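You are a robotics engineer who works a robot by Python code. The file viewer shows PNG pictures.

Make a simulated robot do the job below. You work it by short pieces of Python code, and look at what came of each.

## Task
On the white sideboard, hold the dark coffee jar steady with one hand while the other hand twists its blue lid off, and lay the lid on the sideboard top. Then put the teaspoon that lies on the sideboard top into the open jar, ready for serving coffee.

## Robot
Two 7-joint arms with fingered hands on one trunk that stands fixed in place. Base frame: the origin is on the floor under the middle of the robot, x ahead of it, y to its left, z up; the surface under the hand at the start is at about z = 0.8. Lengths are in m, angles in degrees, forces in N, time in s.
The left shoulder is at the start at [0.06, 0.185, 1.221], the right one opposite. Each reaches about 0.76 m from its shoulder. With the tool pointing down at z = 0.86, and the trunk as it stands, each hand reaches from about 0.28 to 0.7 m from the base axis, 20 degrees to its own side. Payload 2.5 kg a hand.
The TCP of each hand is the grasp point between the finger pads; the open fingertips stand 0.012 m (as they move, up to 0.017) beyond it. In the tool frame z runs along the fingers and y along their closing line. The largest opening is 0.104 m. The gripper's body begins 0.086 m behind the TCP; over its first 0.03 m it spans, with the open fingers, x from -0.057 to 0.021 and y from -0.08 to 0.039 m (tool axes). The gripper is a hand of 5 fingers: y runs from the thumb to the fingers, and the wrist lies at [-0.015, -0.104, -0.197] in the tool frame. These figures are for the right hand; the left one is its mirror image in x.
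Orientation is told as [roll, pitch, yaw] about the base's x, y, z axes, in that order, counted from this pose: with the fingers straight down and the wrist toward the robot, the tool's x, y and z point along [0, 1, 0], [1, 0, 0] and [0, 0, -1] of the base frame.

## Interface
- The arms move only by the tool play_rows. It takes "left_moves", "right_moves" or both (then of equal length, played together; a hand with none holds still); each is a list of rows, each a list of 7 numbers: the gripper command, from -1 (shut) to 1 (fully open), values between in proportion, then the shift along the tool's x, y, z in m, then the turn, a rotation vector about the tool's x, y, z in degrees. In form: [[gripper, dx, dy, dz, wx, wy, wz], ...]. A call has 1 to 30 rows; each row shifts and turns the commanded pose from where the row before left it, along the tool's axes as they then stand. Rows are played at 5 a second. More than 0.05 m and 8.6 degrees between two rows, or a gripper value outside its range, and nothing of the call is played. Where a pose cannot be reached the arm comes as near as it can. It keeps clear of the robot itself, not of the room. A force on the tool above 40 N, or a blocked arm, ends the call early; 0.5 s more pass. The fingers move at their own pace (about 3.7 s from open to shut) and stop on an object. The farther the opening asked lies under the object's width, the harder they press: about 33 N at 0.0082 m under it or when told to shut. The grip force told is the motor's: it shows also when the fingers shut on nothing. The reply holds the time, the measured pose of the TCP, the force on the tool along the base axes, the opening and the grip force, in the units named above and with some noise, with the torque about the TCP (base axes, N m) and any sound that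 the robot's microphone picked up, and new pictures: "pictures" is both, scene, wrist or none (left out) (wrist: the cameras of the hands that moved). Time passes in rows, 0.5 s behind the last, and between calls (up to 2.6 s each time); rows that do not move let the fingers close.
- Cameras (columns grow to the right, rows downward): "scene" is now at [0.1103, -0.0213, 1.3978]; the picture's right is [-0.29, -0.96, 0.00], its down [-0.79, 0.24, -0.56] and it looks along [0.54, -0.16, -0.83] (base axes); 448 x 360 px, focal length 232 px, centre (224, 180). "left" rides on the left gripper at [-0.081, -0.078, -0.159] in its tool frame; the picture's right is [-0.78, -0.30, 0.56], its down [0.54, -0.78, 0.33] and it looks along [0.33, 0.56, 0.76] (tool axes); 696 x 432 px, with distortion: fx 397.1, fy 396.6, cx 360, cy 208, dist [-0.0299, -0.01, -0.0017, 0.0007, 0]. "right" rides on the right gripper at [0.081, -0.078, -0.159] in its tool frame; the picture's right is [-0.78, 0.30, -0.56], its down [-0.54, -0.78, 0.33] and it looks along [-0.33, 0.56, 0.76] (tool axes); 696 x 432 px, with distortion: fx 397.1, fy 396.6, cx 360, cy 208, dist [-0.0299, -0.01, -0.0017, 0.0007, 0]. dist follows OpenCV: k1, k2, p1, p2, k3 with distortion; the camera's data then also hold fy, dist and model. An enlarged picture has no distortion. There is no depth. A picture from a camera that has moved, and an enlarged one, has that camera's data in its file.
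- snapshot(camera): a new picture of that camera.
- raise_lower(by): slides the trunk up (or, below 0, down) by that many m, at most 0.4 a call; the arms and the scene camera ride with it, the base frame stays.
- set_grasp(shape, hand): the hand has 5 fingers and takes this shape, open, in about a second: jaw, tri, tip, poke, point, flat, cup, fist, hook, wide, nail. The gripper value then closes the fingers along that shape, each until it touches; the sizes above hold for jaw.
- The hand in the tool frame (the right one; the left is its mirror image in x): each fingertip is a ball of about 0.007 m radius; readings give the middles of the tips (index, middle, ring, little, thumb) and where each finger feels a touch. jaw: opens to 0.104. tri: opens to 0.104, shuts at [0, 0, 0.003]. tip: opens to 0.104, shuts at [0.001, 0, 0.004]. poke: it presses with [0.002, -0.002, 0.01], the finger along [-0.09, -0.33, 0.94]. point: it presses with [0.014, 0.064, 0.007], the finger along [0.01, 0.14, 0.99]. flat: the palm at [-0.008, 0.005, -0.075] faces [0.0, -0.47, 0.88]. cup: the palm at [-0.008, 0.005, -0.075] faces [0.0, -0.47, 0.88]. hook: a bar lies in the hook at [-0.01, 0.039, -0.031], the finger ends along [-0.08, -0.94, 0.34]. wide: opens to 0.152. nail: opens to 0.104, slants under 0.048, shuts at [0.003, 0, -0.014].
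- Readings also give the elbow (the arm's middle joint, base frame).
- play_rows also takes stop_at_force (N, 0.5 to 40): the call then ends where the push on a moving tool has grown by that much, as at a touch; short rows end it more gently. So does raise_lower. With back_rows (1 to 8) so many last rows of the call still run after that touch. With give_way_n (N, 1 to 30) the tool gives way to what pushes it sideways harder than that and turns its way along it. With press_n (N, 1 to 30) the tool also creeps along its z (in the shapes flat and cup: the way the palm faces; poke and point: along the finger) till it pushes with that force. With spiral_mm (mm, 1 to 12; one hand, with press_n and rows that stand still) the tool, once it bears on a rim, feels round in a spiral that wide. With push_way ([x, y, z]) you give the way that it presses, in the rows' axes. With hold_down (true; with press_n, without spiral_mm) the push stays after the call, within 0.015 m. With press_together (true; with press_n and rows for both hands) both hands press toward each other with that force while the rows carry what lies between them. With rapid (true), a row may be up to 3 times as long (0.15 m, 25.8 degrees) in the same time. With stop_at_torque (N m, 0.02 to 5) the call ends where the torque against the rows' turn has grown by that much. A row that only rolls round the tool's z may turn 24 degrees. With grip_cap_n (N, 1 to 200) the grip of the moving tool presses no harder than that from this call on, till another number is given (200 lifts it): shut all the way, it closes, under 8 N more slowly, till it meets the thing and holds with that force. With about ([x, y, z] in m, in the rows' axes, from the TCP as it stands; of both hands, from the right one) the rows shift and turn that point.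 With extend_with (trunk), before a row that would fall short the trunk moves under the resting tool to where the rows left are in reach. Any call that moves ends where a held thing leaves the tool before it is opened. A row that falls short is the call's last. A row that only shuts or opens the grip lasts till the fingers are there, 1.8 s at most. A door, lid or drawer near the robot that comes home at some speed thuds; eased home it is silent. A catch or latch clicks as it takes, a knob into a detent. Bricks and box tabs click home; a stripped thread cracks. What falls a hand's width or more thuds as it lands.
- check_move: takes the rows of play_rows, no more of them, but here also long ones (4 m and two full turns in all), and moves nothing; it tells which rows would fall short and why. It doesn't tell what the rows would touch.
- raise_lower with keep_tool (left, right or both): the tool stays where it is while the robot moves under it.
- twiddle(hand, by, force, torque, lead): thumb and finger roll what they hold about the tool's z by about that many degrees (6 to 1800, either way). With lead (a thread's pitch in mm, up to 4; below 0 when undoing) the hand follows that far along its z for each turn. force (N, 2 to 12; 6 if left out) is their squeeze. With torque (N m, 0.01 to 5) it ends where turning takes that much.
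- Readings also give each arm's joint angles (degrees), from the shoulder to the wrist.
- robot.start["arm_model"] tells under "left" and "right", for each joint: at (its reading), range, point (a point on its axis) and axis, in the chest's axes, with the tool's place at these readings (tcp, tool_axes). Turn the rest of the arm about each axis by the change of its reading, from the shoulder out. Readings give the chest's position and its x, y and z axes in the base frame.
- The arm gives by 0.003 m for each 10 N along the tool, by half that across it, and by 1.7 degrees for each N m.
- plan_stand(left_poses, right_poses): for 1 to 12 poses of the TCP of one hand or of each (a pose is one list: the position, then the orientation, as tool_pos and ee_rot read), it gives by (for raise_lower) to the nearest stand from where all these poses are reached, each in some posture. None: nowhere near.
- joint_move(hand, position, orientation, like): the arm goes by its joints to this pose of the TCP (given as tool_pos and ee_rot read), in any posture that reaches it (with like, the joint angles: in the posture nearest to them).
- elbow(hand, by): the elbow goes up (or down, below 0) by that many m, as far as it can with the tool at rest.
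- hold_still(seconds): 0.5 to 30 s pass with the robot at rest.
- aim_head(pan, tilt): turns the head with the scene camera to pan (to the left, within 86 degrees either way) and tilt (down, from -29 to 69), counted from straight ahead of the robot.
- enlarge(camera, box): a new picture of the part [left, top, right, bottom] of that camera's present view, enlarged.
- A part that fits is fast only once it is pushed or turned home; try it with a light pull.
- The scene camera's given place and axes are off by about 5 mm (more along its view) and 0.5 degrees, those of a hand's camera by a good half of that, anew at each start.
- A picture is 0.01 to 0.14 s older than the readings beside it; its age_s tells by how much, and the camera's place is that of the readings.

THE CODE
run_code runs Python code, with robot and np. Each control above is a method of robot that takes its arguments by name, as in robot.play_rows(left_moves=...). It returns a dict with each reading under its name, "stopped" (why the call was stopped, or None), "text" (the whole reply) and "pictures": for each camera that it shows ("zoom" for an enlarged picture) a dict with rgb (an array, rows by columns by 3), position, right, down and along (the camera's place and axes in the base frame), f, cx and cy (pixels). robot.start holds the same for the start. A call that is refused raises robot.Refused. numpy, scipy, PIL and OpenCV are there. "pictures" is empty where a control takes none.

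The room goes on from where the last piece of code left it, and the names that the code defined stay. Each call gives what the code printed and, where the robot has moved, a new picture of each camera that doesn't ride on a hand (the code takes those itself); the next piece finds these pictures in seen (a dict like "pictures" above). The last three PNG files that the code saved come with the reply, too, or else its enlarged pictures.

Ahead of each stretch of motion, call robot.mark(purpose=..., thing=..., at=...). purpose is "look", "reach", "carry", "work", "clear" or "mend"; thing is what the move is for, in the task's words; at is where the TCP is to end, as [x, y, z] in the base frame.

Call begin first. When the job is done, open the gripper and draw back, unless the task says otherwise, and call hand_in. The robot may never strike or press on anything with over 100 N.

Request:
begin()

```text
The code runs in /workdir/runs/start0.
time_s: 0.0
left_tool_pos: [0.5302, 0.0232, 1.2441]
left_ee_rot: [-0.1, 0.0, 0.1]
left_force: [0.4, 0.2, -0.4]
left_wrist_torque: [0.0, 0.0, -0.01]
left_grip_width: 0.1034
left_finger_force: 0.0
left_shape: jaw
left_fingertips: [[-0.0062, 0.0579, 0.0024], [0.0112, 0.0595, 0.0039], [0.0276, 0.0598, -0.0006], [0.0426, 0.0569, -0.0188], [0.0001, -0.0592, 0.002]]
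left_joint angles: [109.2, 14.1, -69.9, 71.7, 68.5, -98.7, 53.0]
left_elbow: [0.3068, 0.2343, 1.3144]
right_tool_pos: [0.3535, -0.3108, 1.2307]
right_ee_rot: [0.0, 0.0, 0.0]
right_force: [0.8, -0.3, 0.3]
right_wrist_torque: [0.0, -0.01, 0.04]
right_grip_width: 0.1036
right_finger_force: 0.1
right_shape: jaw
right_fingertips: [[0.0056, 0.0579, 0.0031], [-0.0113, 0.0592, 0.0037], [-0.0278, 0.0587, -0.0007], [-0.0431, 0.057, -0.0191], [-0.0001, -0.0591, 0.002]]
right_joint angles: [19.7, 106.5, 19.1, 116.4, -75.4, 84.1, -149.2]
right_elbow: [0.052, -0.4419, 1.3042]
trunk travel left (down, up): [-0.616, 0.324]
chest position: [-0.0002, 0.0013, 1.2206]
chest axes: [[1.0, 0.0, 0.0], [0.0, 1.0, 0.0], [0.0, 0.0, 1.0]]
head pan, tilt: [-16.9, 55.7]
at 0 s; pictures: scene
```

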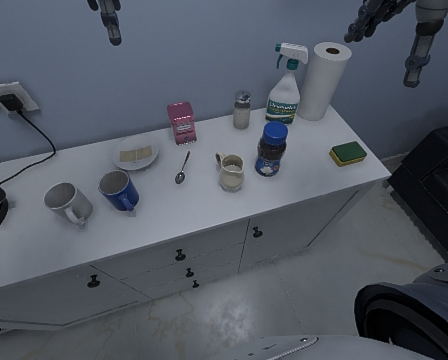

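```python
from PIL import Image
import json
s=robot.start
print({k:(v if k not in('pictures','text') else None) for k,v in s.items()})
p=s['pictures']['scene']
print({k:v for k,v in p.items() if k!='rgb'})
z1=robot.enlarge(camera='scene',box=[150,90,330,230])
print(z1['text'])
z2=robot.enlarge(camera='scene',box=[230,110,310,190])
print({k:(v if k!='rgb' else v.shape) for k,v in z2['pictures']['zoom'].items()})
z3=robot.enlarge(camera='scene',box=[0,0,448,360])
```

```text
{'stopped': None, 'text': None, 'time_s': 0.0, 'left_tool_pos': [0.5302, 0.0232, 1.2441], 'left_ee_rot': [-0.1, 0.0, 0.1], 'left_force': [0.4, 0.2, -0.4], 'left_wrist_torque': [0.0, 0.0, -0.01], 'left_grip_width': 0.1034, 'left_finger_force': 0.0, 'left_shape': 'jaw', 'left_fingertips': [[-0.0062, 0.0579, 0.0024], [0.0112, 0.0595, 0.0039], [0.0276, 0.0598, -0.0006], [0.0426, 0.0569, -0.0188], [0.0001, -0.0592, 0.002]], 'left_joint angles': [109.2, 14.1, -69.9, 71.7, 68.5, -98.7, 53.0], 'left_elbow': [0.3068, 0.2343, 1.3144], 'right_tool_pos': [0.3535, -0.3108, 1.2307], 'right_ee_rot': [0.0, 0.0, 0.0], 'right_force': [0.8, -0.3, 0.3], 'right_wrist_torque': [0.0, -0.01, 0.04], 'right_grip_width': 0.1036, 'right_finger_force': 0.1, 'right_shape': 'jaw', 'right_fingertips': [[0.0056, 0.0579, 0.0031], [-0.0113, 0.0592, 0.0037], [-0.0278, 0.0587, -0.0007], [-0.0431, 0.057, -0.0191], [-0.0001, -0.0591, 0.002]], 'right_joint angles': [19.7, 106.5, 19.1, 116.4, -75.4, 84.1, -149.2], 'right_elbow': [0.052, -0.4419, 1.3042], 'trunk travel left (down, up)': [-0.616, 0.324], 'chest position': [-0.0002, 0.0013, 1.2206], 'chest axes': [[1.0, 0.0, 0.0], [0.0, 1.0, 0.0], [0.0, 0.0, 1.0]], 'head pan, tilt': [-16.9, 55.7], 'pictures': None, 'arm_model': {'left': {'at': [109.16, 14.09, -69.91, 71.67, 68.48, -98.67, 52.97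], 'range': [[-66.0, 170.0], [-23.0, 147.0], [-147.0, 147.0], [2.0, 144.0], [-164.0, 164.0], [-115.0, 115.0], [-172.0, 172.0]], 'point': [[0.06, 0.1262, 0.0], [0.06, 0.185, 0.0], [0.1342, 0.2047, 0.0258], [0.3094, 0.2325, 0.0939], [0.3583, 0.1773, 0.1373], [0.4266, 0.038, 0.2221], [0.4597, 0.038, 0.1781]], 'axis': [[0.0, -1.0, 0.0], [-0.3282, 0.0, 0.9446], [-0.9162, -0.2435, -0.3183], [0.3872, -0.3331, -0.8597], [-0.3863, 0.7881, -0.4793], [-0.6368, -0.6038, -0.4796], [-0.6014, -0.0003, 0.7989]], 'slides': [False, False, False, False, False, False, False], 'tcp': [0.531, 0.023, 0.0248], 'tool_axes': [[-0.0017, 1.0, -0.001], [1.0, 0.0017, -0.0005], [-0.0005, -0.001, -1.0]]}, 'right': {'at': [19.72, 106.47, 19.13, 116.37, -75.37, 84.1, -149.24], 'range': [[-66.0, 170.0], [-23.0, 147.0], [-147.0, 147.0], [2.0, 144.0], [-164.0, 164.0], [-115.0, 115.0], [-172.0, 172.0]], 'point': [[0.06, -0.1262, 0.0], [0.06, -0.185, 0.0], [0.0522, -0.2627, 0.0216], [0.0498, -0.4421, 0.0843], [0.117, -0.4161, 0.1305], [0.2486, -0.3261, 0.207], [0.2817, -0.3261, 0.163]], 'axis': [[0.0, -1.0, 0.0], [-0.9413, 0.0, -0.3375], [-0.0957, -0.959, 0.2668], [-0.6143, 0.2678, 0.7423], [0.7443, 0.5092, 0.4322], [-0.4088, 0.8591, -0.308], [0.6019, 0.0001, -0.7986]], 'slides': [False, False, False, False, False, False, False], 'tcp': [0.353, -0.3111, 0.0097], 'tool_axes': [[-0.0004, 1.0, -0.0002], [1.0, 0.0004, 0.0001], [0.0001, -0.0002, -1.0]]}}}
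{'position': array([ 0.1103, -0.0213,  1.3978]), 'right': array([-0.2901, -0.957 ,  0.    ]), 'down': array([-0.7901,  0.2395, -0.5642]), 'along': array([ 0.5399, -0.1637, -0.8256]), 'f': 231.7, 'cx': 224.0, 'cy': 180.0, 'age_s': 0.049}
2.49 times; it has an f, cx and cy of its own
{'position': array([ 0.1103, -0.0213,  1.3978]), 'right': array([-0.2901, -0.957 ,  0.    ]), 'down': array([-0.7901,  0.2395, -0.5642]), 'along': array([ 0.5399, -0.1637, -0.8256]), 'f': 1042.7, 'cx': 17.0, 'cy': 315.0, 'age_s': 0.049, 'rgb': (360, 448, 3)}
at 0 s; pictures: 002_zoom.png, 003_zoom.png, 004_zoom.png
```

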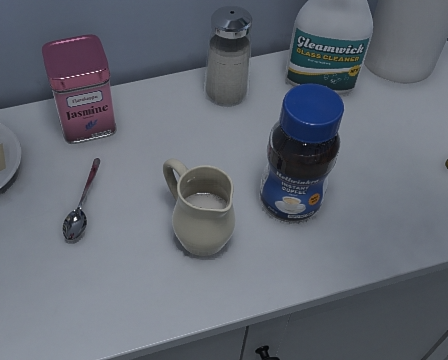

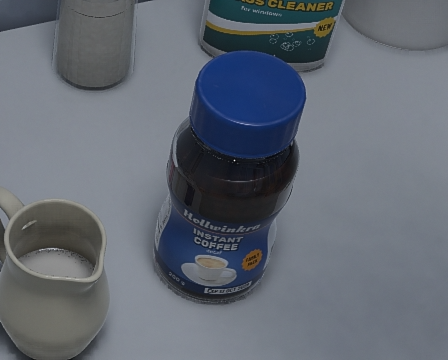

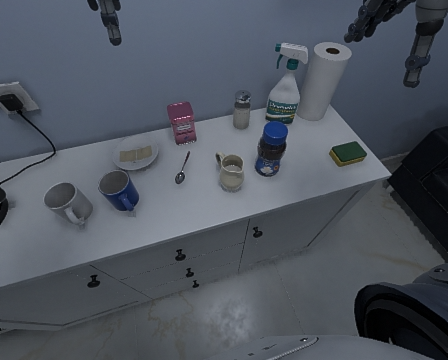

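```python
import cv2
from scipy.spatial.transform import Rotation as Rot
L0=robot.snapshot(camera='left'); R0=robot.snapshot(camera='right')
print(L0['text']); 
for r in (L0,R0):
    for k,p in r['pictures'].items(): print(k,{a:b for a,b in p.items() if a!='rgb'})
Image.fromarray(L0['pictures']['left']['rgb']).save('l0.png')
Image.fromarray(R0['pictures']['right']['rgb']).save('r0.png')
```

```text
taken
left {'position': array([ 0.4529, -0.0588,  1.406 ]), 'right': array([-0.2972, -0.7764, -0.5559]), 'down': array([-0.7773,  0.5347, -0.3314]), 'along': array([ 0.5544,  0.3336, -0.7624]), 'f': 397.1, 'cx': 360.0, 'cy': 208.0, 'fy': 396.6, 'dist': array([-0.0299, -0.01  , -0.0017,  0.0007,  0.    ]), 'model': 'radial', 'age_s': 0.027}
right {'position': array([ 0.2746, -0.2299,  1.3905]), 'right': array([ 0.2967, -0.7755,  0.5574]), 'down': array([-0.7772, -0.5352, -0.3309]), 'along': array([ 0.5549, -0.335 , -0.7615]), 'f': 397.1, 'cx': 360.0, 'cy': 208.0, 'fy': 396.6, 'dist': array([-0.0299, -0.01  , -0.0017,  0.0007,  0.    ]), 'model': 'radial', 'age_s': 0.055}
at 0 s; pictures: l0.png, r0.png
```

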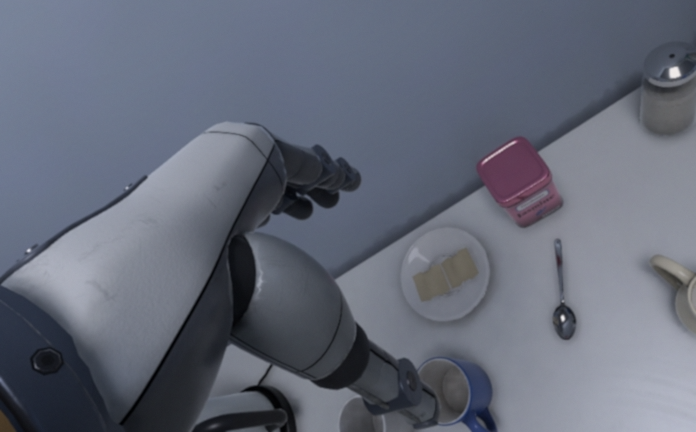

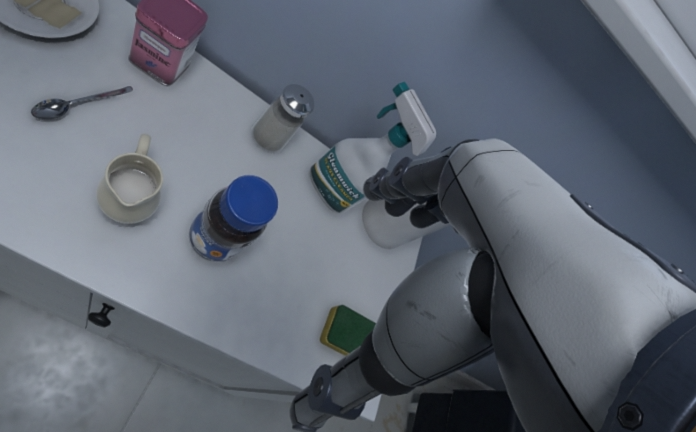

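```python
def zoom(cam,box,name=None,scale=2):
    p=robot.enlarge(camera=cam,box=box)['pictures']['zoom']
    if name:
        im=Image.fromarray(p['rgb']); im.resize((im.width*scale,im.height*scale),Image.LANCZOS).save(name)
    return p
def ray(p,u,v):
    if 'dist' in p and p['dist'] is not None:
        K=np.array([[p['f'],0,p['cx']],[0,p.get('fy',p['f']),p['cy']],[0,0,1.]])
        x,y=cv2.undistortPoints(np.array([[[u,v]]],float),K,np.array(p['dist'],float))[0,0]
    else:
        x,y=(u-p['cx'])/p['f'],(v-p['cy'])/p.get('fy',p['f'])
    d=x*np.array(p['right'])+y*np.array(p['down'])+np.array(p['along'])
    return np.array(p['position'],float),d/np.linalg.norm(d)
def onz(p,u,v,z):
    o,d=ray(p,u,v); return o+d*(z-o[2])/d[2]
def tri(*rs):
    A=np.zeros((3,3));b=np.zeros(3)
    for o,d in rs:
        M=np.eye(3)-np.outer(d,d);A+=M;b+=M@o
    X=np.linalg.solve(A,b)
    return X,[float(np.linalg.norm(np.cross(X-o,d))) for o,d in rs]
def proj(p,X):
    X=np.atleast_2d(X)-np.array(p['position'])
    c=np.stack([X@np.array(p['right']),X@np.array(p['down']),X@np.array(p['along'])],1)
    if 'dist' in p and p['dist'] is not None:
        K=np.array([[p['f'],0,p['cx']],[0,p.get('fy',p['f']),p['cy']],[0,0,1.]])
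        return cv2.projectPoints(c,np.zeros(3),np.zeros(3),K,np.array(p['dist'],float))[0][:,0]
    return np.stack([p['cx']+p['f']*c[:,0]/c[:,2],p['cy']+p.get('fy',p['f'])*c[:,1]/c[:,2]],1)
np.set_printoptions(precision=4,suppress=True,linewidth=150)
jS=zoom('scene',[232,115,312,180],'a.png')
jR=zoom('right',[160,165,320,265],'b.png')
print(jS['rgb'].shape,jR['rgb'].shape,{k:v for k,v in jR.items() if k!='rgb'})
```

```text
(360, 448, 3) (434, 696, 3) {'position': array([ 0.2746, -0.2299,  1.3905]), 'right': array([ 0.2967, -0.7755,  0.5574]), 'down': array([-0.7772, -0.5352, -0.3309]), 'along': array([ 0.5549, -0.335 , -0.7615]), 'f': 1703.8, 'cx': 867.5, 'cy': 185.7, 'age_s': 0.055}
at 0 s; pictures: a.png, b.png
```

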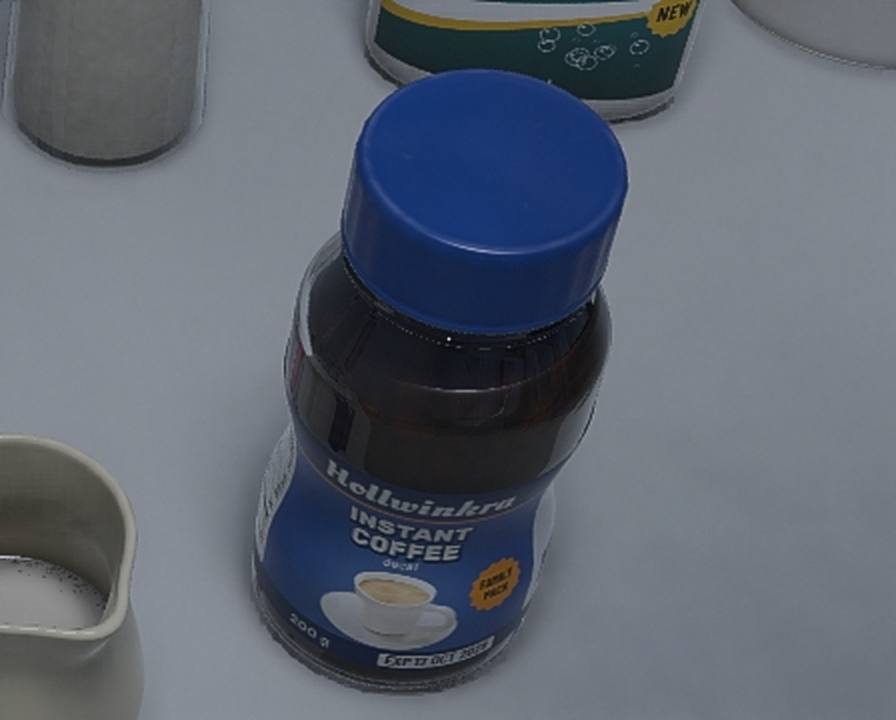

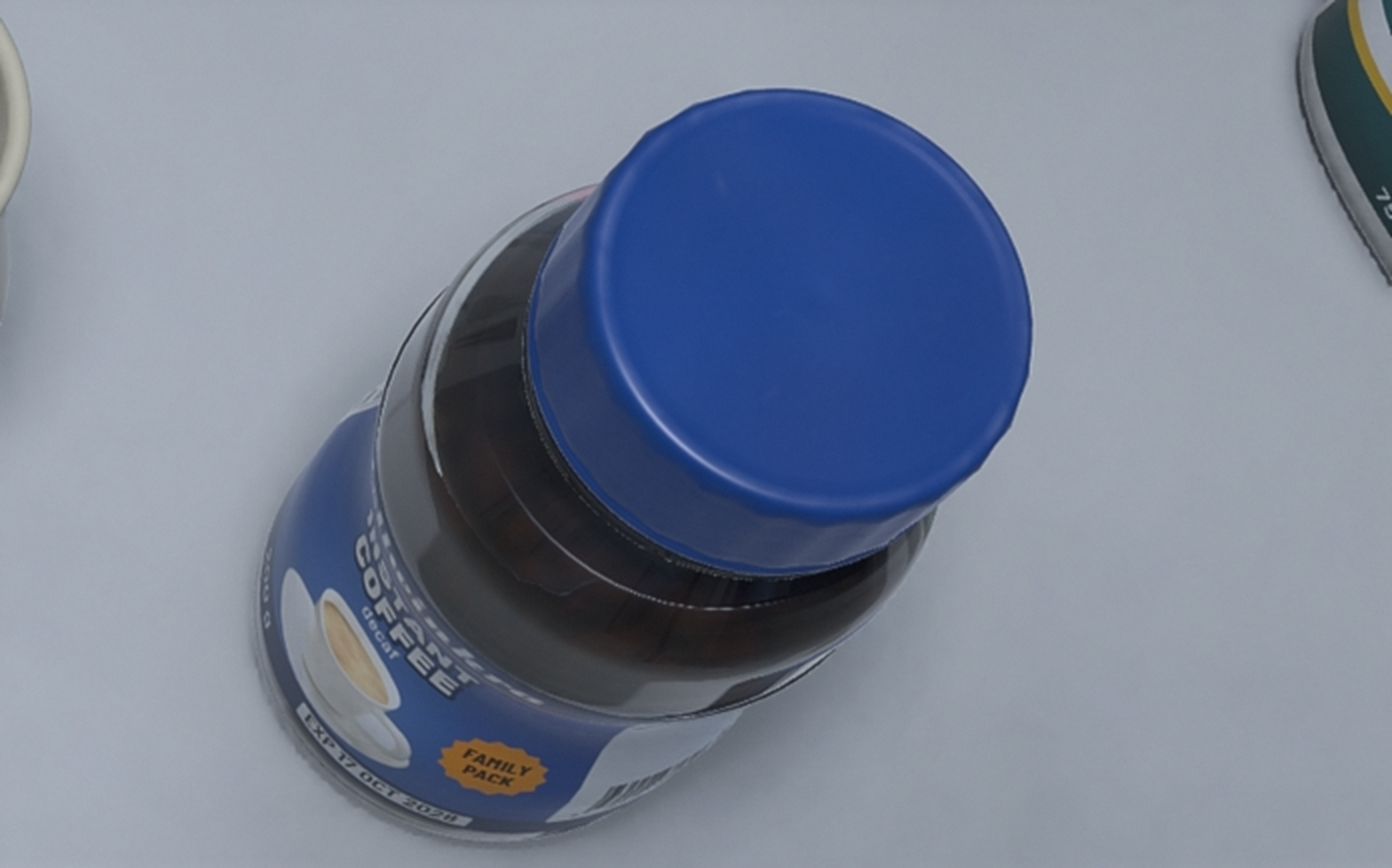

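```python
sS=zoom('scene',[145,137,220,197],'a.png')
sR=zoom('right',[20,62,145,140],'b.png')
sL=zoom('left',[470,230,660,348],'c.png')
```

```text
at 0 s; pictures: a.png, b.png, c.png
```

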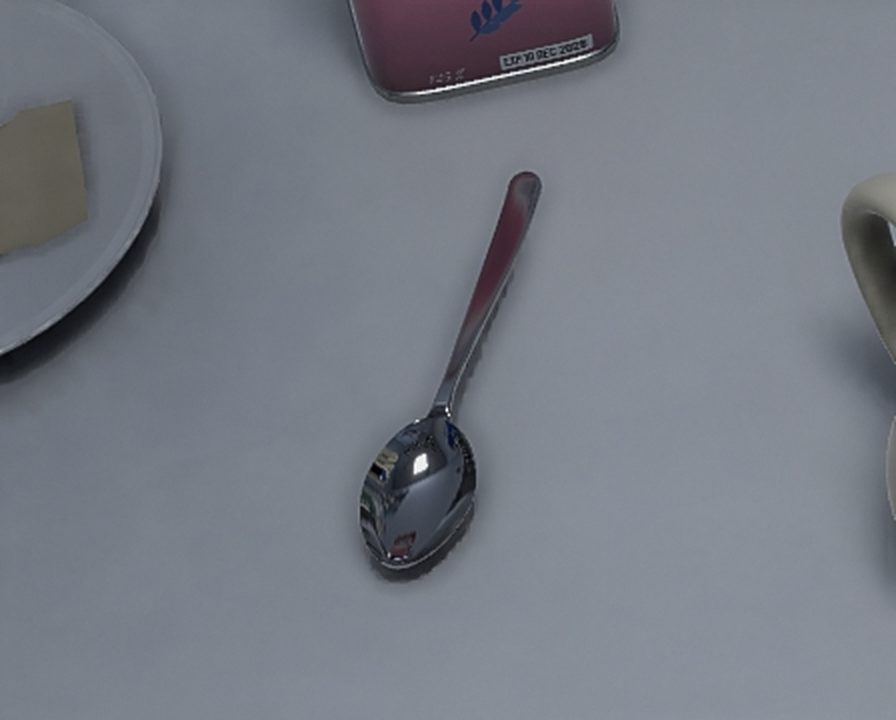

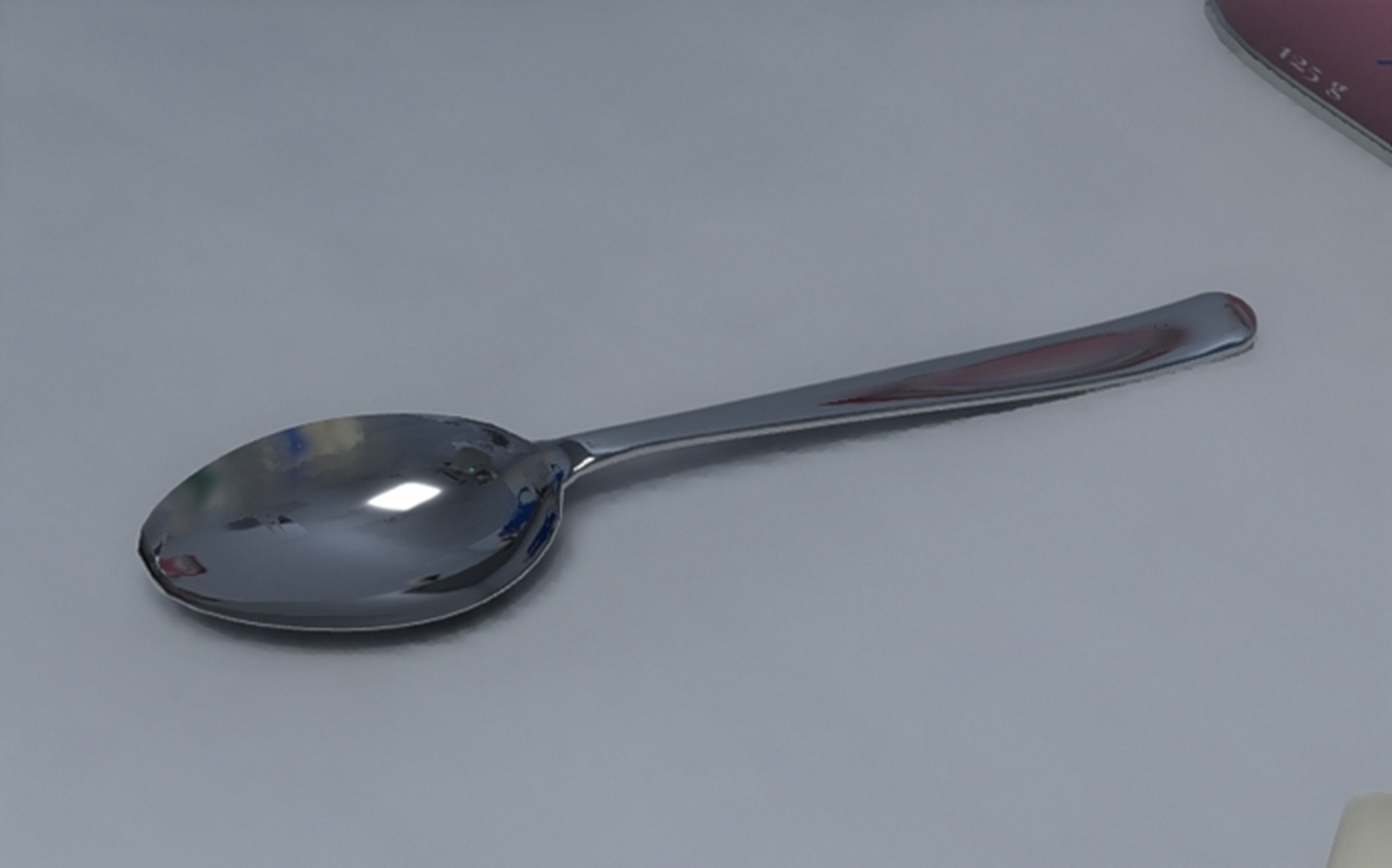

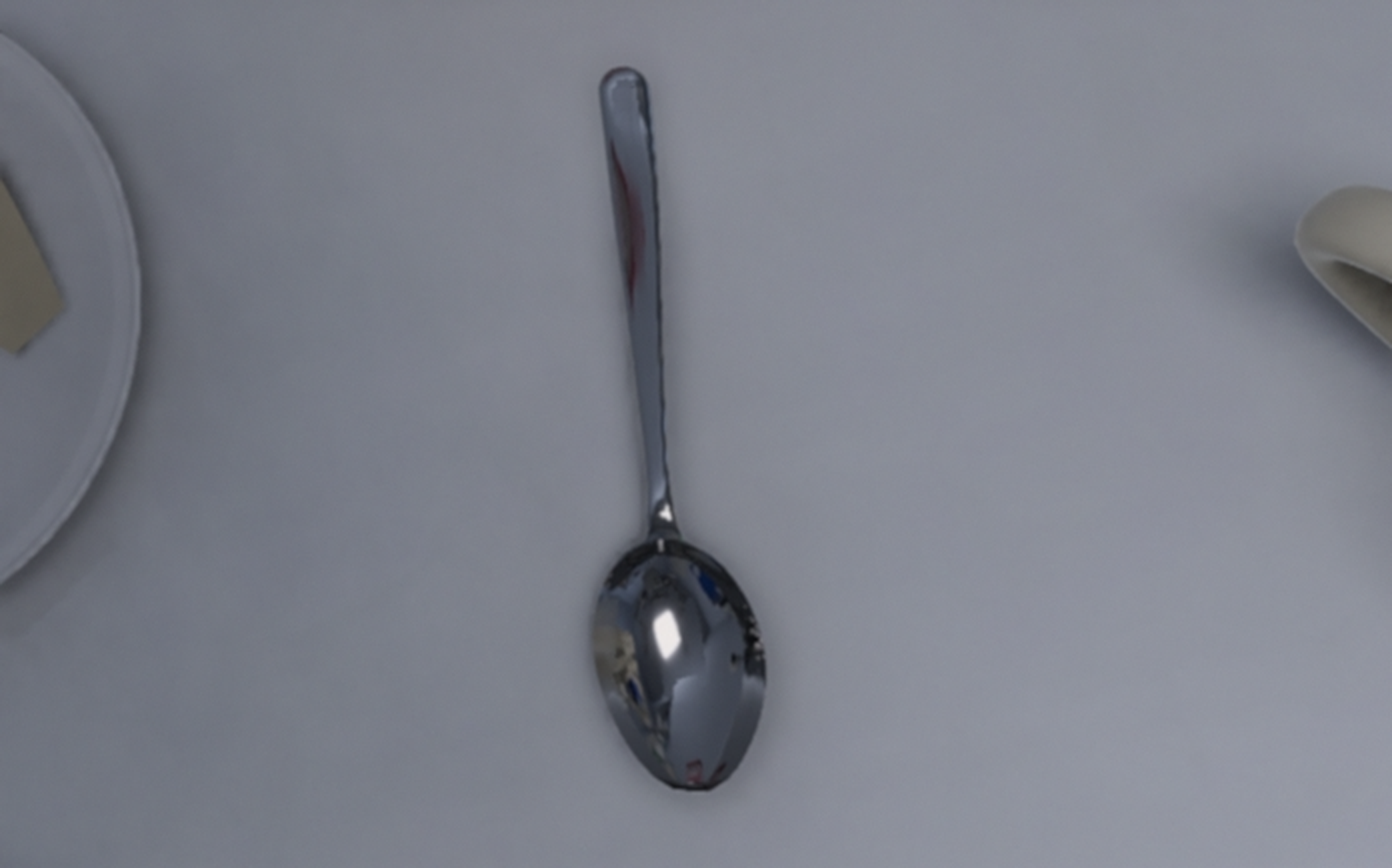

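```python
h=lambda p,u,v: ray(p,(u+.5)/2-.5,(v+.5)/2-.5)
print('handle end',tri(h(sS,528,172),h(sR,1256,318),h(sL,623,68)))
print(' RL',tri(h(sR,1256,318),h(sL,623,68)))
print('bowl tip',tri(h(sS,394,568),h(sR,139,547),h(sL,695,791)))
print(' RL',tri(h(sR,139,547),h(sL,695,791)))
print('neck',tri(h(sS,441,408),h(sR,578,450),h(sL,662,515)))
print(' RL',tri(h(sR,578,450),h(sL,662,515)))
print('lid top',tri(h(jS,491,162),h(jR,812,302)))
print('family',tri(h(jS,495,586),h(jR,494,768)))
print('cup',tri(h(jS,394,591),h(jR,360,650)))
P=robot.start['pictures']['scene'];PR=R0['pictures']['right'];PL=L0['pictures']['left']
for n,(u,v) in dict(frontL=(0,287),frontR=(391,176),backR=(334,108),backL=(0,162),sponge=(348,155),jugbase=(232,183),tea=(185,140),shaker=(241,124),spray=(281,118),roll=(312,112),plate=(136,155),blue=(125,202)).items():
    print(n,onz(P,u,v,0.8))
```

```text
handle end (array([ 0.6474, -0.0631,  0.8011]), [0.0028226074509437784, 0.001652571854939856, 0.0032045677198664323])
 RL (array([ 0.646 , -0.0647,  0.8032]), [0.002061235834359763, 0.002061235834359652])
bowl tip (array([ 0.5213, -0.0011,  0.811 ]), [0.0023838833794536944, 0.0026304197600819936, 0.003940409036367469])
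 RL (array([ 0.5191, -0.0046,  0.8227]), [0.0021182219495199037, 0.002118221949519827])
neck (array([ 0.566 , -0.0228,  0.8104]), [0.0021687380794427227, 0.001489798202098476, 0.003515524733567338])
 RL (array([ 0.5643, -0.0249,  0.8157]), [0.002226755605962424, 0.00222675560596248])
lid top (array([ 0.502 , -0.2822,  0.9716]), [0.0006103413616490258, 0.0006103413616490205])
family (array([ 0.4674, -0.2922,  0.8472]), [0.0002795201032058887, 0.0002795201032058926])
cup (array([ 0.4734, -0.2652,  0.8477]), [0.00028337175543821945, 0.00028337175543845065])
frontL [0.361  0.4587 0.8   ]
frontR [ 0.3627 -0.6497  0.8   ]
backR [ 0.7057 -0.6579  0.8   ]
backL [0.7845 0.5468 0.8   ]
sponge [ 0.4776 -0.5698  0.8   ]
jugbase [ 0.4833 -0.1603  0.8   ]
tea [ 0.7056 -0.0574  0.8   ]
shaker [ 0.7257 -0.2744  0.8   ]
spray [ 0.7128 -0.4318  0.8   ]
roll [ 0.7095 -0.5624  0.8   ]
plate [0.6851 0.1147 0.8   ]
blue [0.5107 0.1609 0.8   ]
at 0 s; pictures: none, as the robot has not moved
```

```python
C=np.array([0.502,-0.2822])
def prof(p,u,v,C=C):
    o,d=h(p,u,v); t=((C-o[:2])@d[:2])/(d[:2]@d[:2]); X=o+t*d
    return round(float(X[2]),4), round(float(np.linalg.norm(X[:2]-C)),4)
print('scene left',[prof(jS,*q) for q in [(356,150),(342,230),(320,252),(298,300),(285,370),(291,420),(272,460),(255,520),(252,580)]])
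print('scene right',[prof(jS,*q) for q in [(628,185),(604,275),(611,330),(598,400),(575,455),(555,480),(552,540),(530,610)]])
print('R left',[prof(jR,*q) for q in [(600,185),(545,245),(470,265),(420,320),(383,388),(330,435),(275,520)]])
print('R right',[prof(jR,*q) for q in [(975,470),(935,510),(900,580),(840,645),(745,710),(690,765),(620,815)]])
def circ(p,c,z,r,im,col,sc=2):
    a=np.linspace(0,2*np.pi,100);X=np.stack([c[0]+r*np.cos(a),c[1]+r*np.sin(a),np.full_like(a,z)],1)
    uv=(proj(p,X)+.5)*sc-.5
    cv2.polylines(im,[np.round(uv).astype(np.int32)],True,col,1)
for p,n in((jS,'a.png'),(jR,'b.png')):
    im=cv2.resize(p['rgb'],None,fx=2,fy=2,interpolation=cv2.INTER_CUBIC)
    circ(p,C,0.9716,0.031,im,(255,0,0));circ(p,C,0.9416,0.031,im,(255,255,0));circ(p,C,0.80,0.038,im,(0,255,0));circ(p,C,0.91,0.039,im,(0,255,255))
    Image.fromarray(im).save(n)
# top view
big=robot.enlarge(camera='scene',box=[130,30,420,260])['pictures']['zoom']
xs=np.arange(0.85,0.25,-0.001);ys=np.arange(0.25,-0.75,-0.001)
G=np.stack(np.meshgrid(xs,ys,indexing='ij'),-1).reshape(-1,2);G=np.c_[G,np.full(len(G),0.8)]
uv=proj(big,G).reshape(len(xs),len(ys),2).astype(np.float32)
im=cv2.remap(big['rgb'],uv[...,0],uv[...,1],cv2.INTER_CUBIC)
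for x in np.arange(0.3,0.85,0.1): r=int(round((0.85-x)*1000));cv2.line(im,(0,r),(999,r),(255,255,0),1);cv2.putText(im,'%.1f'%x,(0,r),0,.5,(255,255,0))
for y in np.arange(-0.7,0.25,0.1): c=int(round((0.25-y)*1000));cv2.line(im,(c,0),(c,599),(255,255,0),1);cv2.putText(im,'%.1f'%y,(c,15),0,.5,(255,255,0))
Image.fromarray(im).save('c.png')
```

```text
scene left [(0.9692, 0.0321), (0.9428, 0.0318), (0.9345, 0.0362), (0.9169, 0.0395), (0.8905, 0.0397), (0.8711, 0.0358), (0.8539, 0.0389), (0.8273, 0.0407), (0.7997, 0.0386)]
scene right [(0.9753, 0.0313), (0.9461, 0.0322), (0.9294, 0.0378), (0.9047, 0.0401), (0.8825, 0.0389), (0.8708, 0.036), (0.8475, 0.0401), (0.8158, 0.0404)]
R left [(0.9614, 0.0306), (0.9379, 0.0313), (0.9211, 0.0376), (0.8969, 0.0384), (0.8684, 0.0366), (0.8425, 0.0386), (0.7984, 0.0373)]
R right [(0.9756, 0.0319), (0.96, 0.0328), (0.9401, 0.0376), (0.9127, 0.0398), (0.8716, 0.039), (0.8419, 0.0407), (0.8047, 0.0403)]
at 0 s; pictures: a.png, b.png, c.png
```

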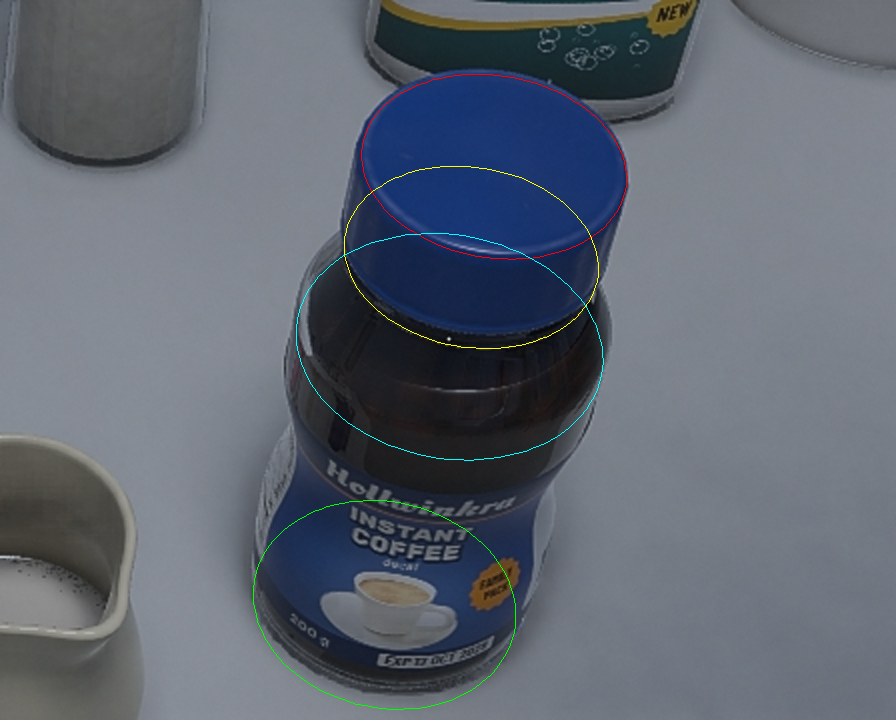

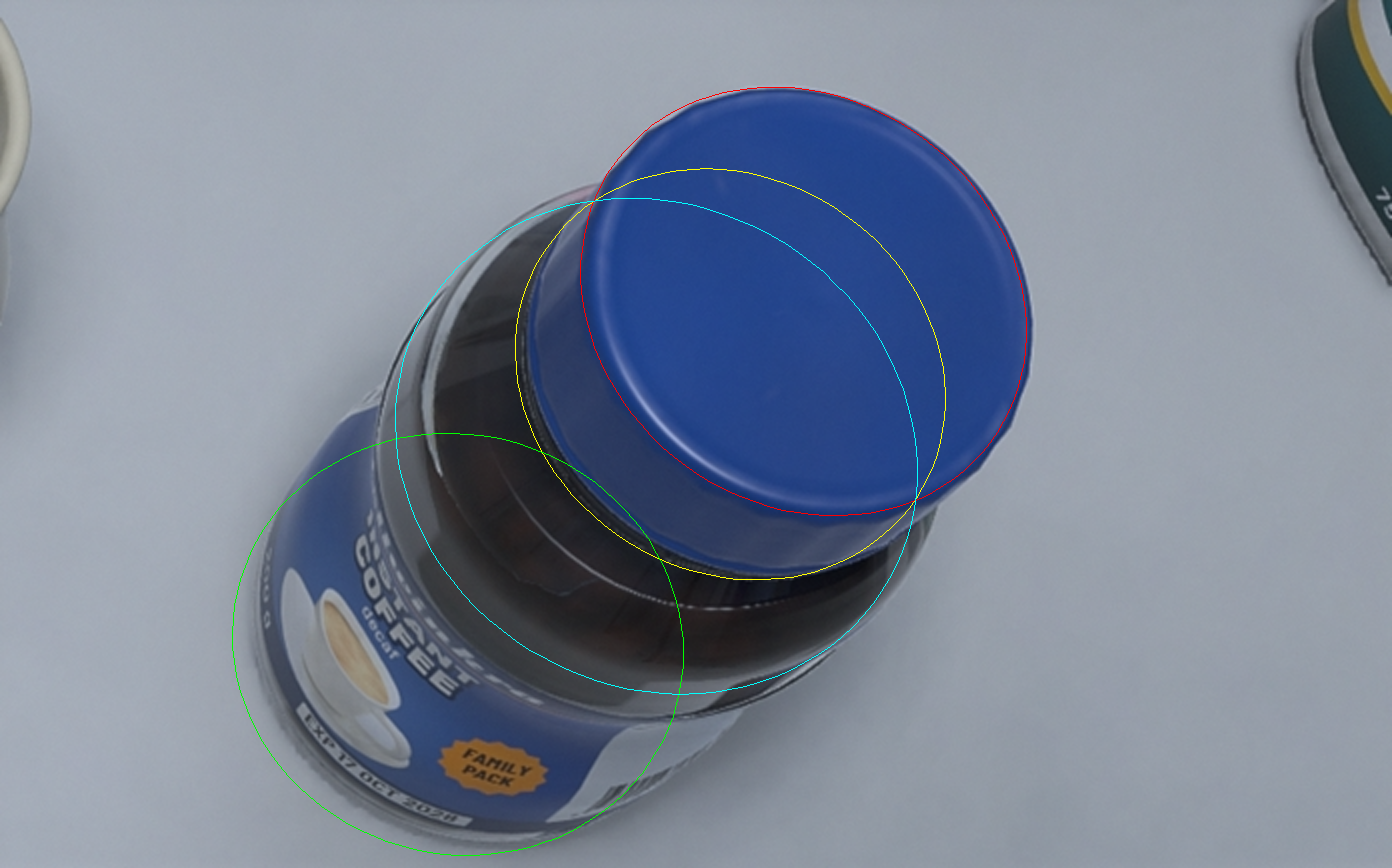

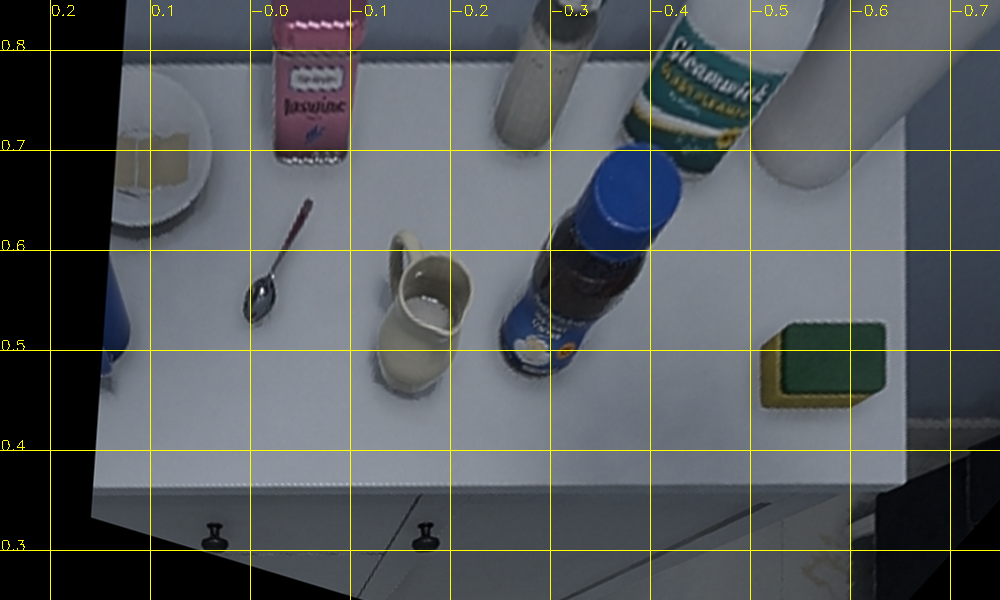

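```python
gS=zoom('scene',[195,140,270,200],'a.png')
gR=zoom('right',[50,128,210,228],'b.png')
AM=robot.start['arm_model']
R00=np.array([[0,1,0],[1,0,0],[0,0,-1.]]).T
def rpy2R(r): return Rot.from_euler('xyz',r,degrees=True).as_matrix()@R00
def R2rpy(R): return Rot.from_matrix(R@R00.T).as_euler('xyz',degrees=True)
def rodr(a,t):
    K=np.array([[0,-a[2],a[1]],[a[2],0,-a[0]],[-a[1],a[0],0]]);return np.eye(3)+np.sin(t)*K+(1-np.cos(t))*K@K
MM={k:dict(at=np.array(m['at']),pt=np.array(m['point']),ax=np.array(m['axis'])/np.linalg.norm(m['axis'],axis=1)[:,None],tcp=np.array(m['tcp']),R=np.array(m['tool_axes']).T,rng=np.array(m['range'])) for k,m in AM.items()}
def fk(hand,q,cz=1.2206):
    m=MM[hand];R=np.eye(3);t=np.array([0,0,cz]);pts=[];axs=[]
    for i in range(7):
        pts.append(R@m['pt'][i]+t);axs.append(R@m['ax'][i])
        Ri=rodr(m['ax'][i],np.radians(q[i]-m['at'][i]))
        t=t+R@(m['pt'][i]-Ri@m['pt'][i]);R=R@Ri
    return R@m['tcp']+t,R@m['R'],np.array(pts),np.array(axs)
def ik(hand,p,R,q0,cz,it=80,mar=3):
    m=MM[hand];q=np.array(q0,float);lo=m['rng'][:,0]+mar;hi=m['rng'][:,1]-mar
    for k in range(it):
        pp,RR,pts,axs=fk(hand,q,cz)
        e=np.r_[p-pp,0.2*Rot.from_matrix(R@RR.T).as_rotvec()]
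        if np.linalg.norm(e)<2e-4:break
        J=np.r_[np.cross(axs,pp-pts).T,0.2*axs.T]
        for _ in range(2):
            dq=J.T@np.linalg.solve(J@J.T+1e-4*np.eye(6),e)
            bl=((q<=lo)&(dq<0))|((q>=hi)&(dq>0))
            if not bl.any():break
            J=J.copy();J[:,bl]=0
        dq=np.degrees(dq);dq*=min(1,15/max(1e-9,abs(dq).max()))
        q=np.clip(q+dq,lo,hi)
    return q,float(np.linalg.norm(e)),pts
for hd in('left','right'):
    p,R,pts,axs=fk(hd,[0,0,0,0,0,0,0]);print(hd,p,'\n',R,'\n',pts,'\n',axs)
```

```text
left [0.0247 0.17   0.4702] 
 [[ 0.0001  0.7985 -0.602 ]
 [ 1.     -0.0001 -0.    ]
 [-0.0001 -0.602  -0.7985]] 
 [[0.06   0.1262 1.2206]
 [0.06   0.185  1.2206]
 [0.06   0.185  1.1396]
 [0.08   0.185  0.9506]
 [0.06   0.185  0.8675]
 [0.06   0.185  0.6907]
 [0.06   0.185  0.6356]] 
 [[ 0.     -1.      0.    ]
 [ 1.      0.     -0.    ]
 [ 0.     -0.0001  1.    ]
 [-0.0001 -1.     -0.0001]
 [ 0.0001 -0.      1.    ]
 [-0.0001 -1.     -0.    ]
 [ 0.0002 -0.      1.    ]]
right [ 0.0246 -0.1698  0.4701] 
 [[-0.      0.7987 -0.6018]
 [ 1.      0.0001  0.0001]
 [ 0.0002 -0.6018 -0.7987]] 
 [[ 0.06   -0.1262  1.2206]
 [ 0.06   -0.185   1.2206]
 [ 0.06   -0.185   1.1396]
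 [ 0.08   -0.185   0.9506]
 [ 0.06   -0.1849  0.8674]
 [ 0.0599 -0.1848  0.6905]
 [ 0.06   -0.1849  0.6355]] 
 [[ 0.     -1.      0.    ]
 [-1.      0.     -0.0001]
 [ 0.0001  0.0001 -1.    ]
 [ 0.     -1.     -0.0001]
 [ 0.0001  0.0001 -1.    ]
 [ 0.     -1.     -0.0002]
 [ 0.      0.0002 -1.    ]]
at 0 s; pictures: a.png, b.png
```

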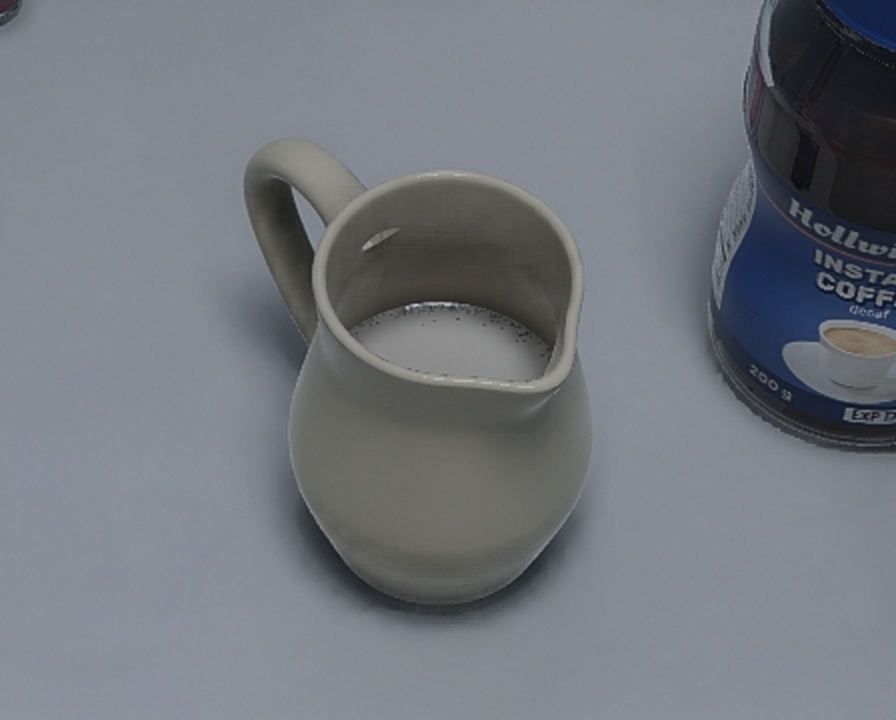

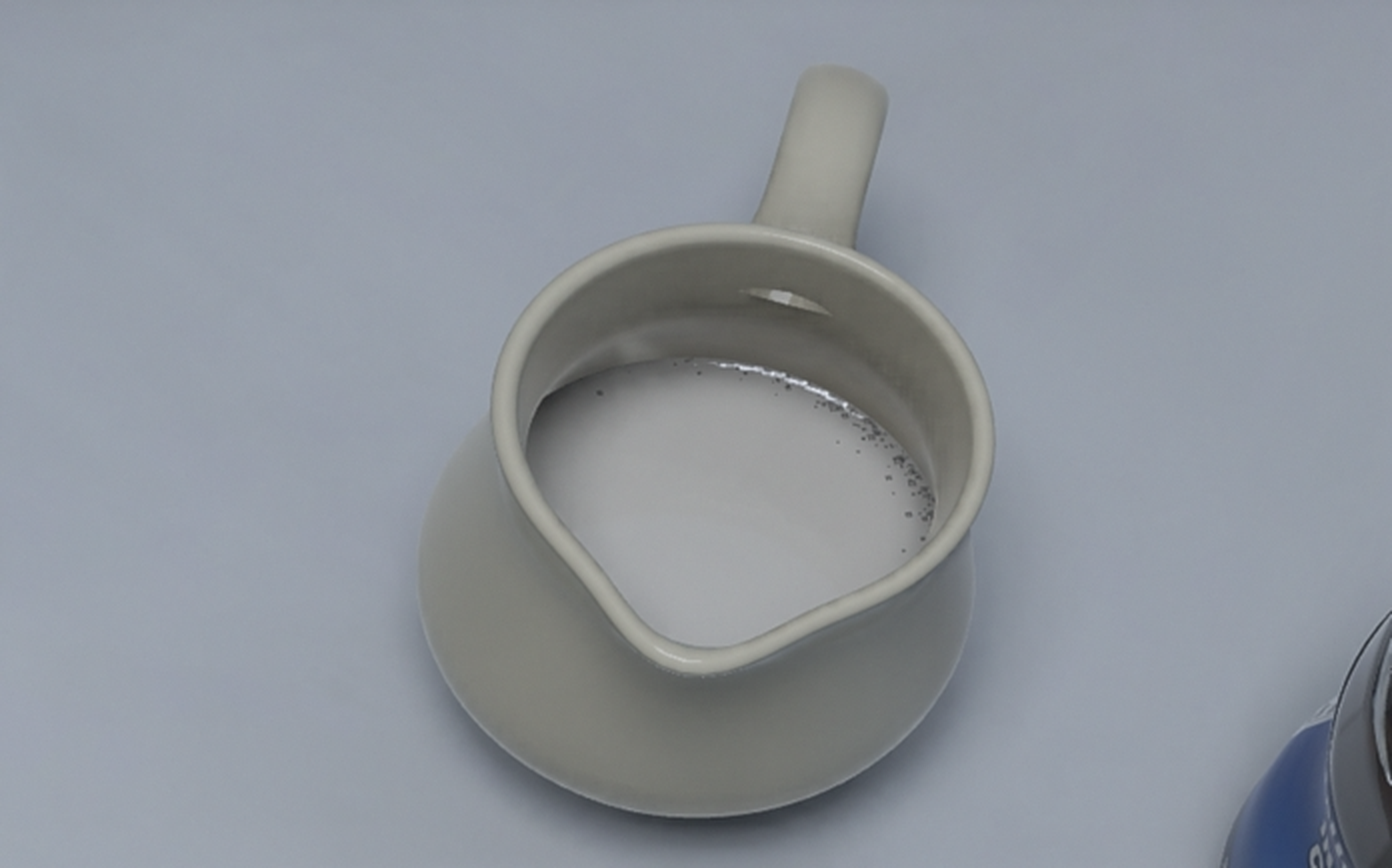

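```python
print('spout',tri(h(gS,552,386),h(gR,688,662)))
print('rim c',tri(h(gS,447,277),h(gR,744,435)))
print('handle',tri(h(gS,272,152),h(gR,845,80)))
z=tri(h(gS,552,386),h(gR,688,662))[0][2]
for q in [(492,410),(995,440),(745,224)]: print(onz(gR,q[0]/2,q[1]/2,z))
for q in [(418,570),(975,580),(700,818)]: print(onz(gR,q[0]/2,q[1]/2,0.84))
tS=zoom('scene',[145,92,220,152],'a.png')
tL=zoom('left',[430,125,610,237],'b.png')
rng=np.random.default_rng(0)
def sols(hand,p,R,cz,n=25):
    m=MM[hand];out=[]
    for i in range(n):
        q0=m['at'] if i==0 else rng.uniform(m['rng'][:,0],m['rng'][:,1])
        q,e,pts=ik(hand,p,R,q0,cz)
        if e<1e-3: out.append((q,pts[3],pts[5]))
    return out
Rz=lambda a:Rot.from_euler('z',a,degrees=True).as_matrix()
Ry=lambda a:Rot.from_euler('y',a,degrees=True).as_matrix()
Rx=lambda a:Rot.from_euler('x',a,degrees=True).as_matrix()
WL=np.array([0.015,-0.104,-0.197]);WR=WL*[-1,1,1]
for ty in (0,-20,-30,-40,-50):
  for tx in (0,-10):
    row=[]
    for yaw in range(-120,60,10):
        R=Rz(yaw)@R00@Rx(tx)@Ry(ty);w=np.r_[C,0.958]+R@WL
        if np.linalg.norm(w[:2]-[0.06,0.185])<0.52: row.append(yaw)
    print(ty,tx,round(w[2],3),row)
```

```text
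spout (array([ 0.4483, -0.1717,  0.898 ]), [0.00016596314716554362, 0.0001659631471656242])
rim c (array([ 0.4807, -0.1585,  0.9015]), [0.0012580498224096747, 0.0012580498224096176])
handle (array([ 0.5472, -0.1348,  0.8803]), [0.00047672761034384456, 0.00047672761034382125])
[ 0.4659 -0.133   0.898 ]
[ 0.4999 -0.1849  0.898 ]
[ 0.5089 -0.1412  0.898 ]
[ 0.4614 -0.1286  0.84  ]
[ 0.5037 -0.1901  0.84  ]
[ 0.4487 -0.1796  0.84  ]
0 0 1.155 []
0 -10 1.134 [-60, -50, -40, -30, -20]
-20 0 1.138 [-20, -10, 0, 10]
-20 -10 1.117 [-40, -30, -20, -10, 0, 10]
-30 0 1.121 [-30, -20, -10, 0, 10, 20, 30]
-30 -10 1.101 [-40, -30, -20, -10, 0, 10, 20, 30]
-40 0 1.099 [-30, -20, -10, 0, 10, 20, 30, 40]
-40 -10 1.079 [-40, -30, -20, -10, 0, 10, 20, 30, 40]
-50 0 1.073 [-30, -20, -10, 0, 10, 20, 30, 40, 50]
-50 -10 1.053 [-30, -20, -10, 0, 10, 20, 30, 40, 50]
at 0 s; pictures: a.png, b.png
```

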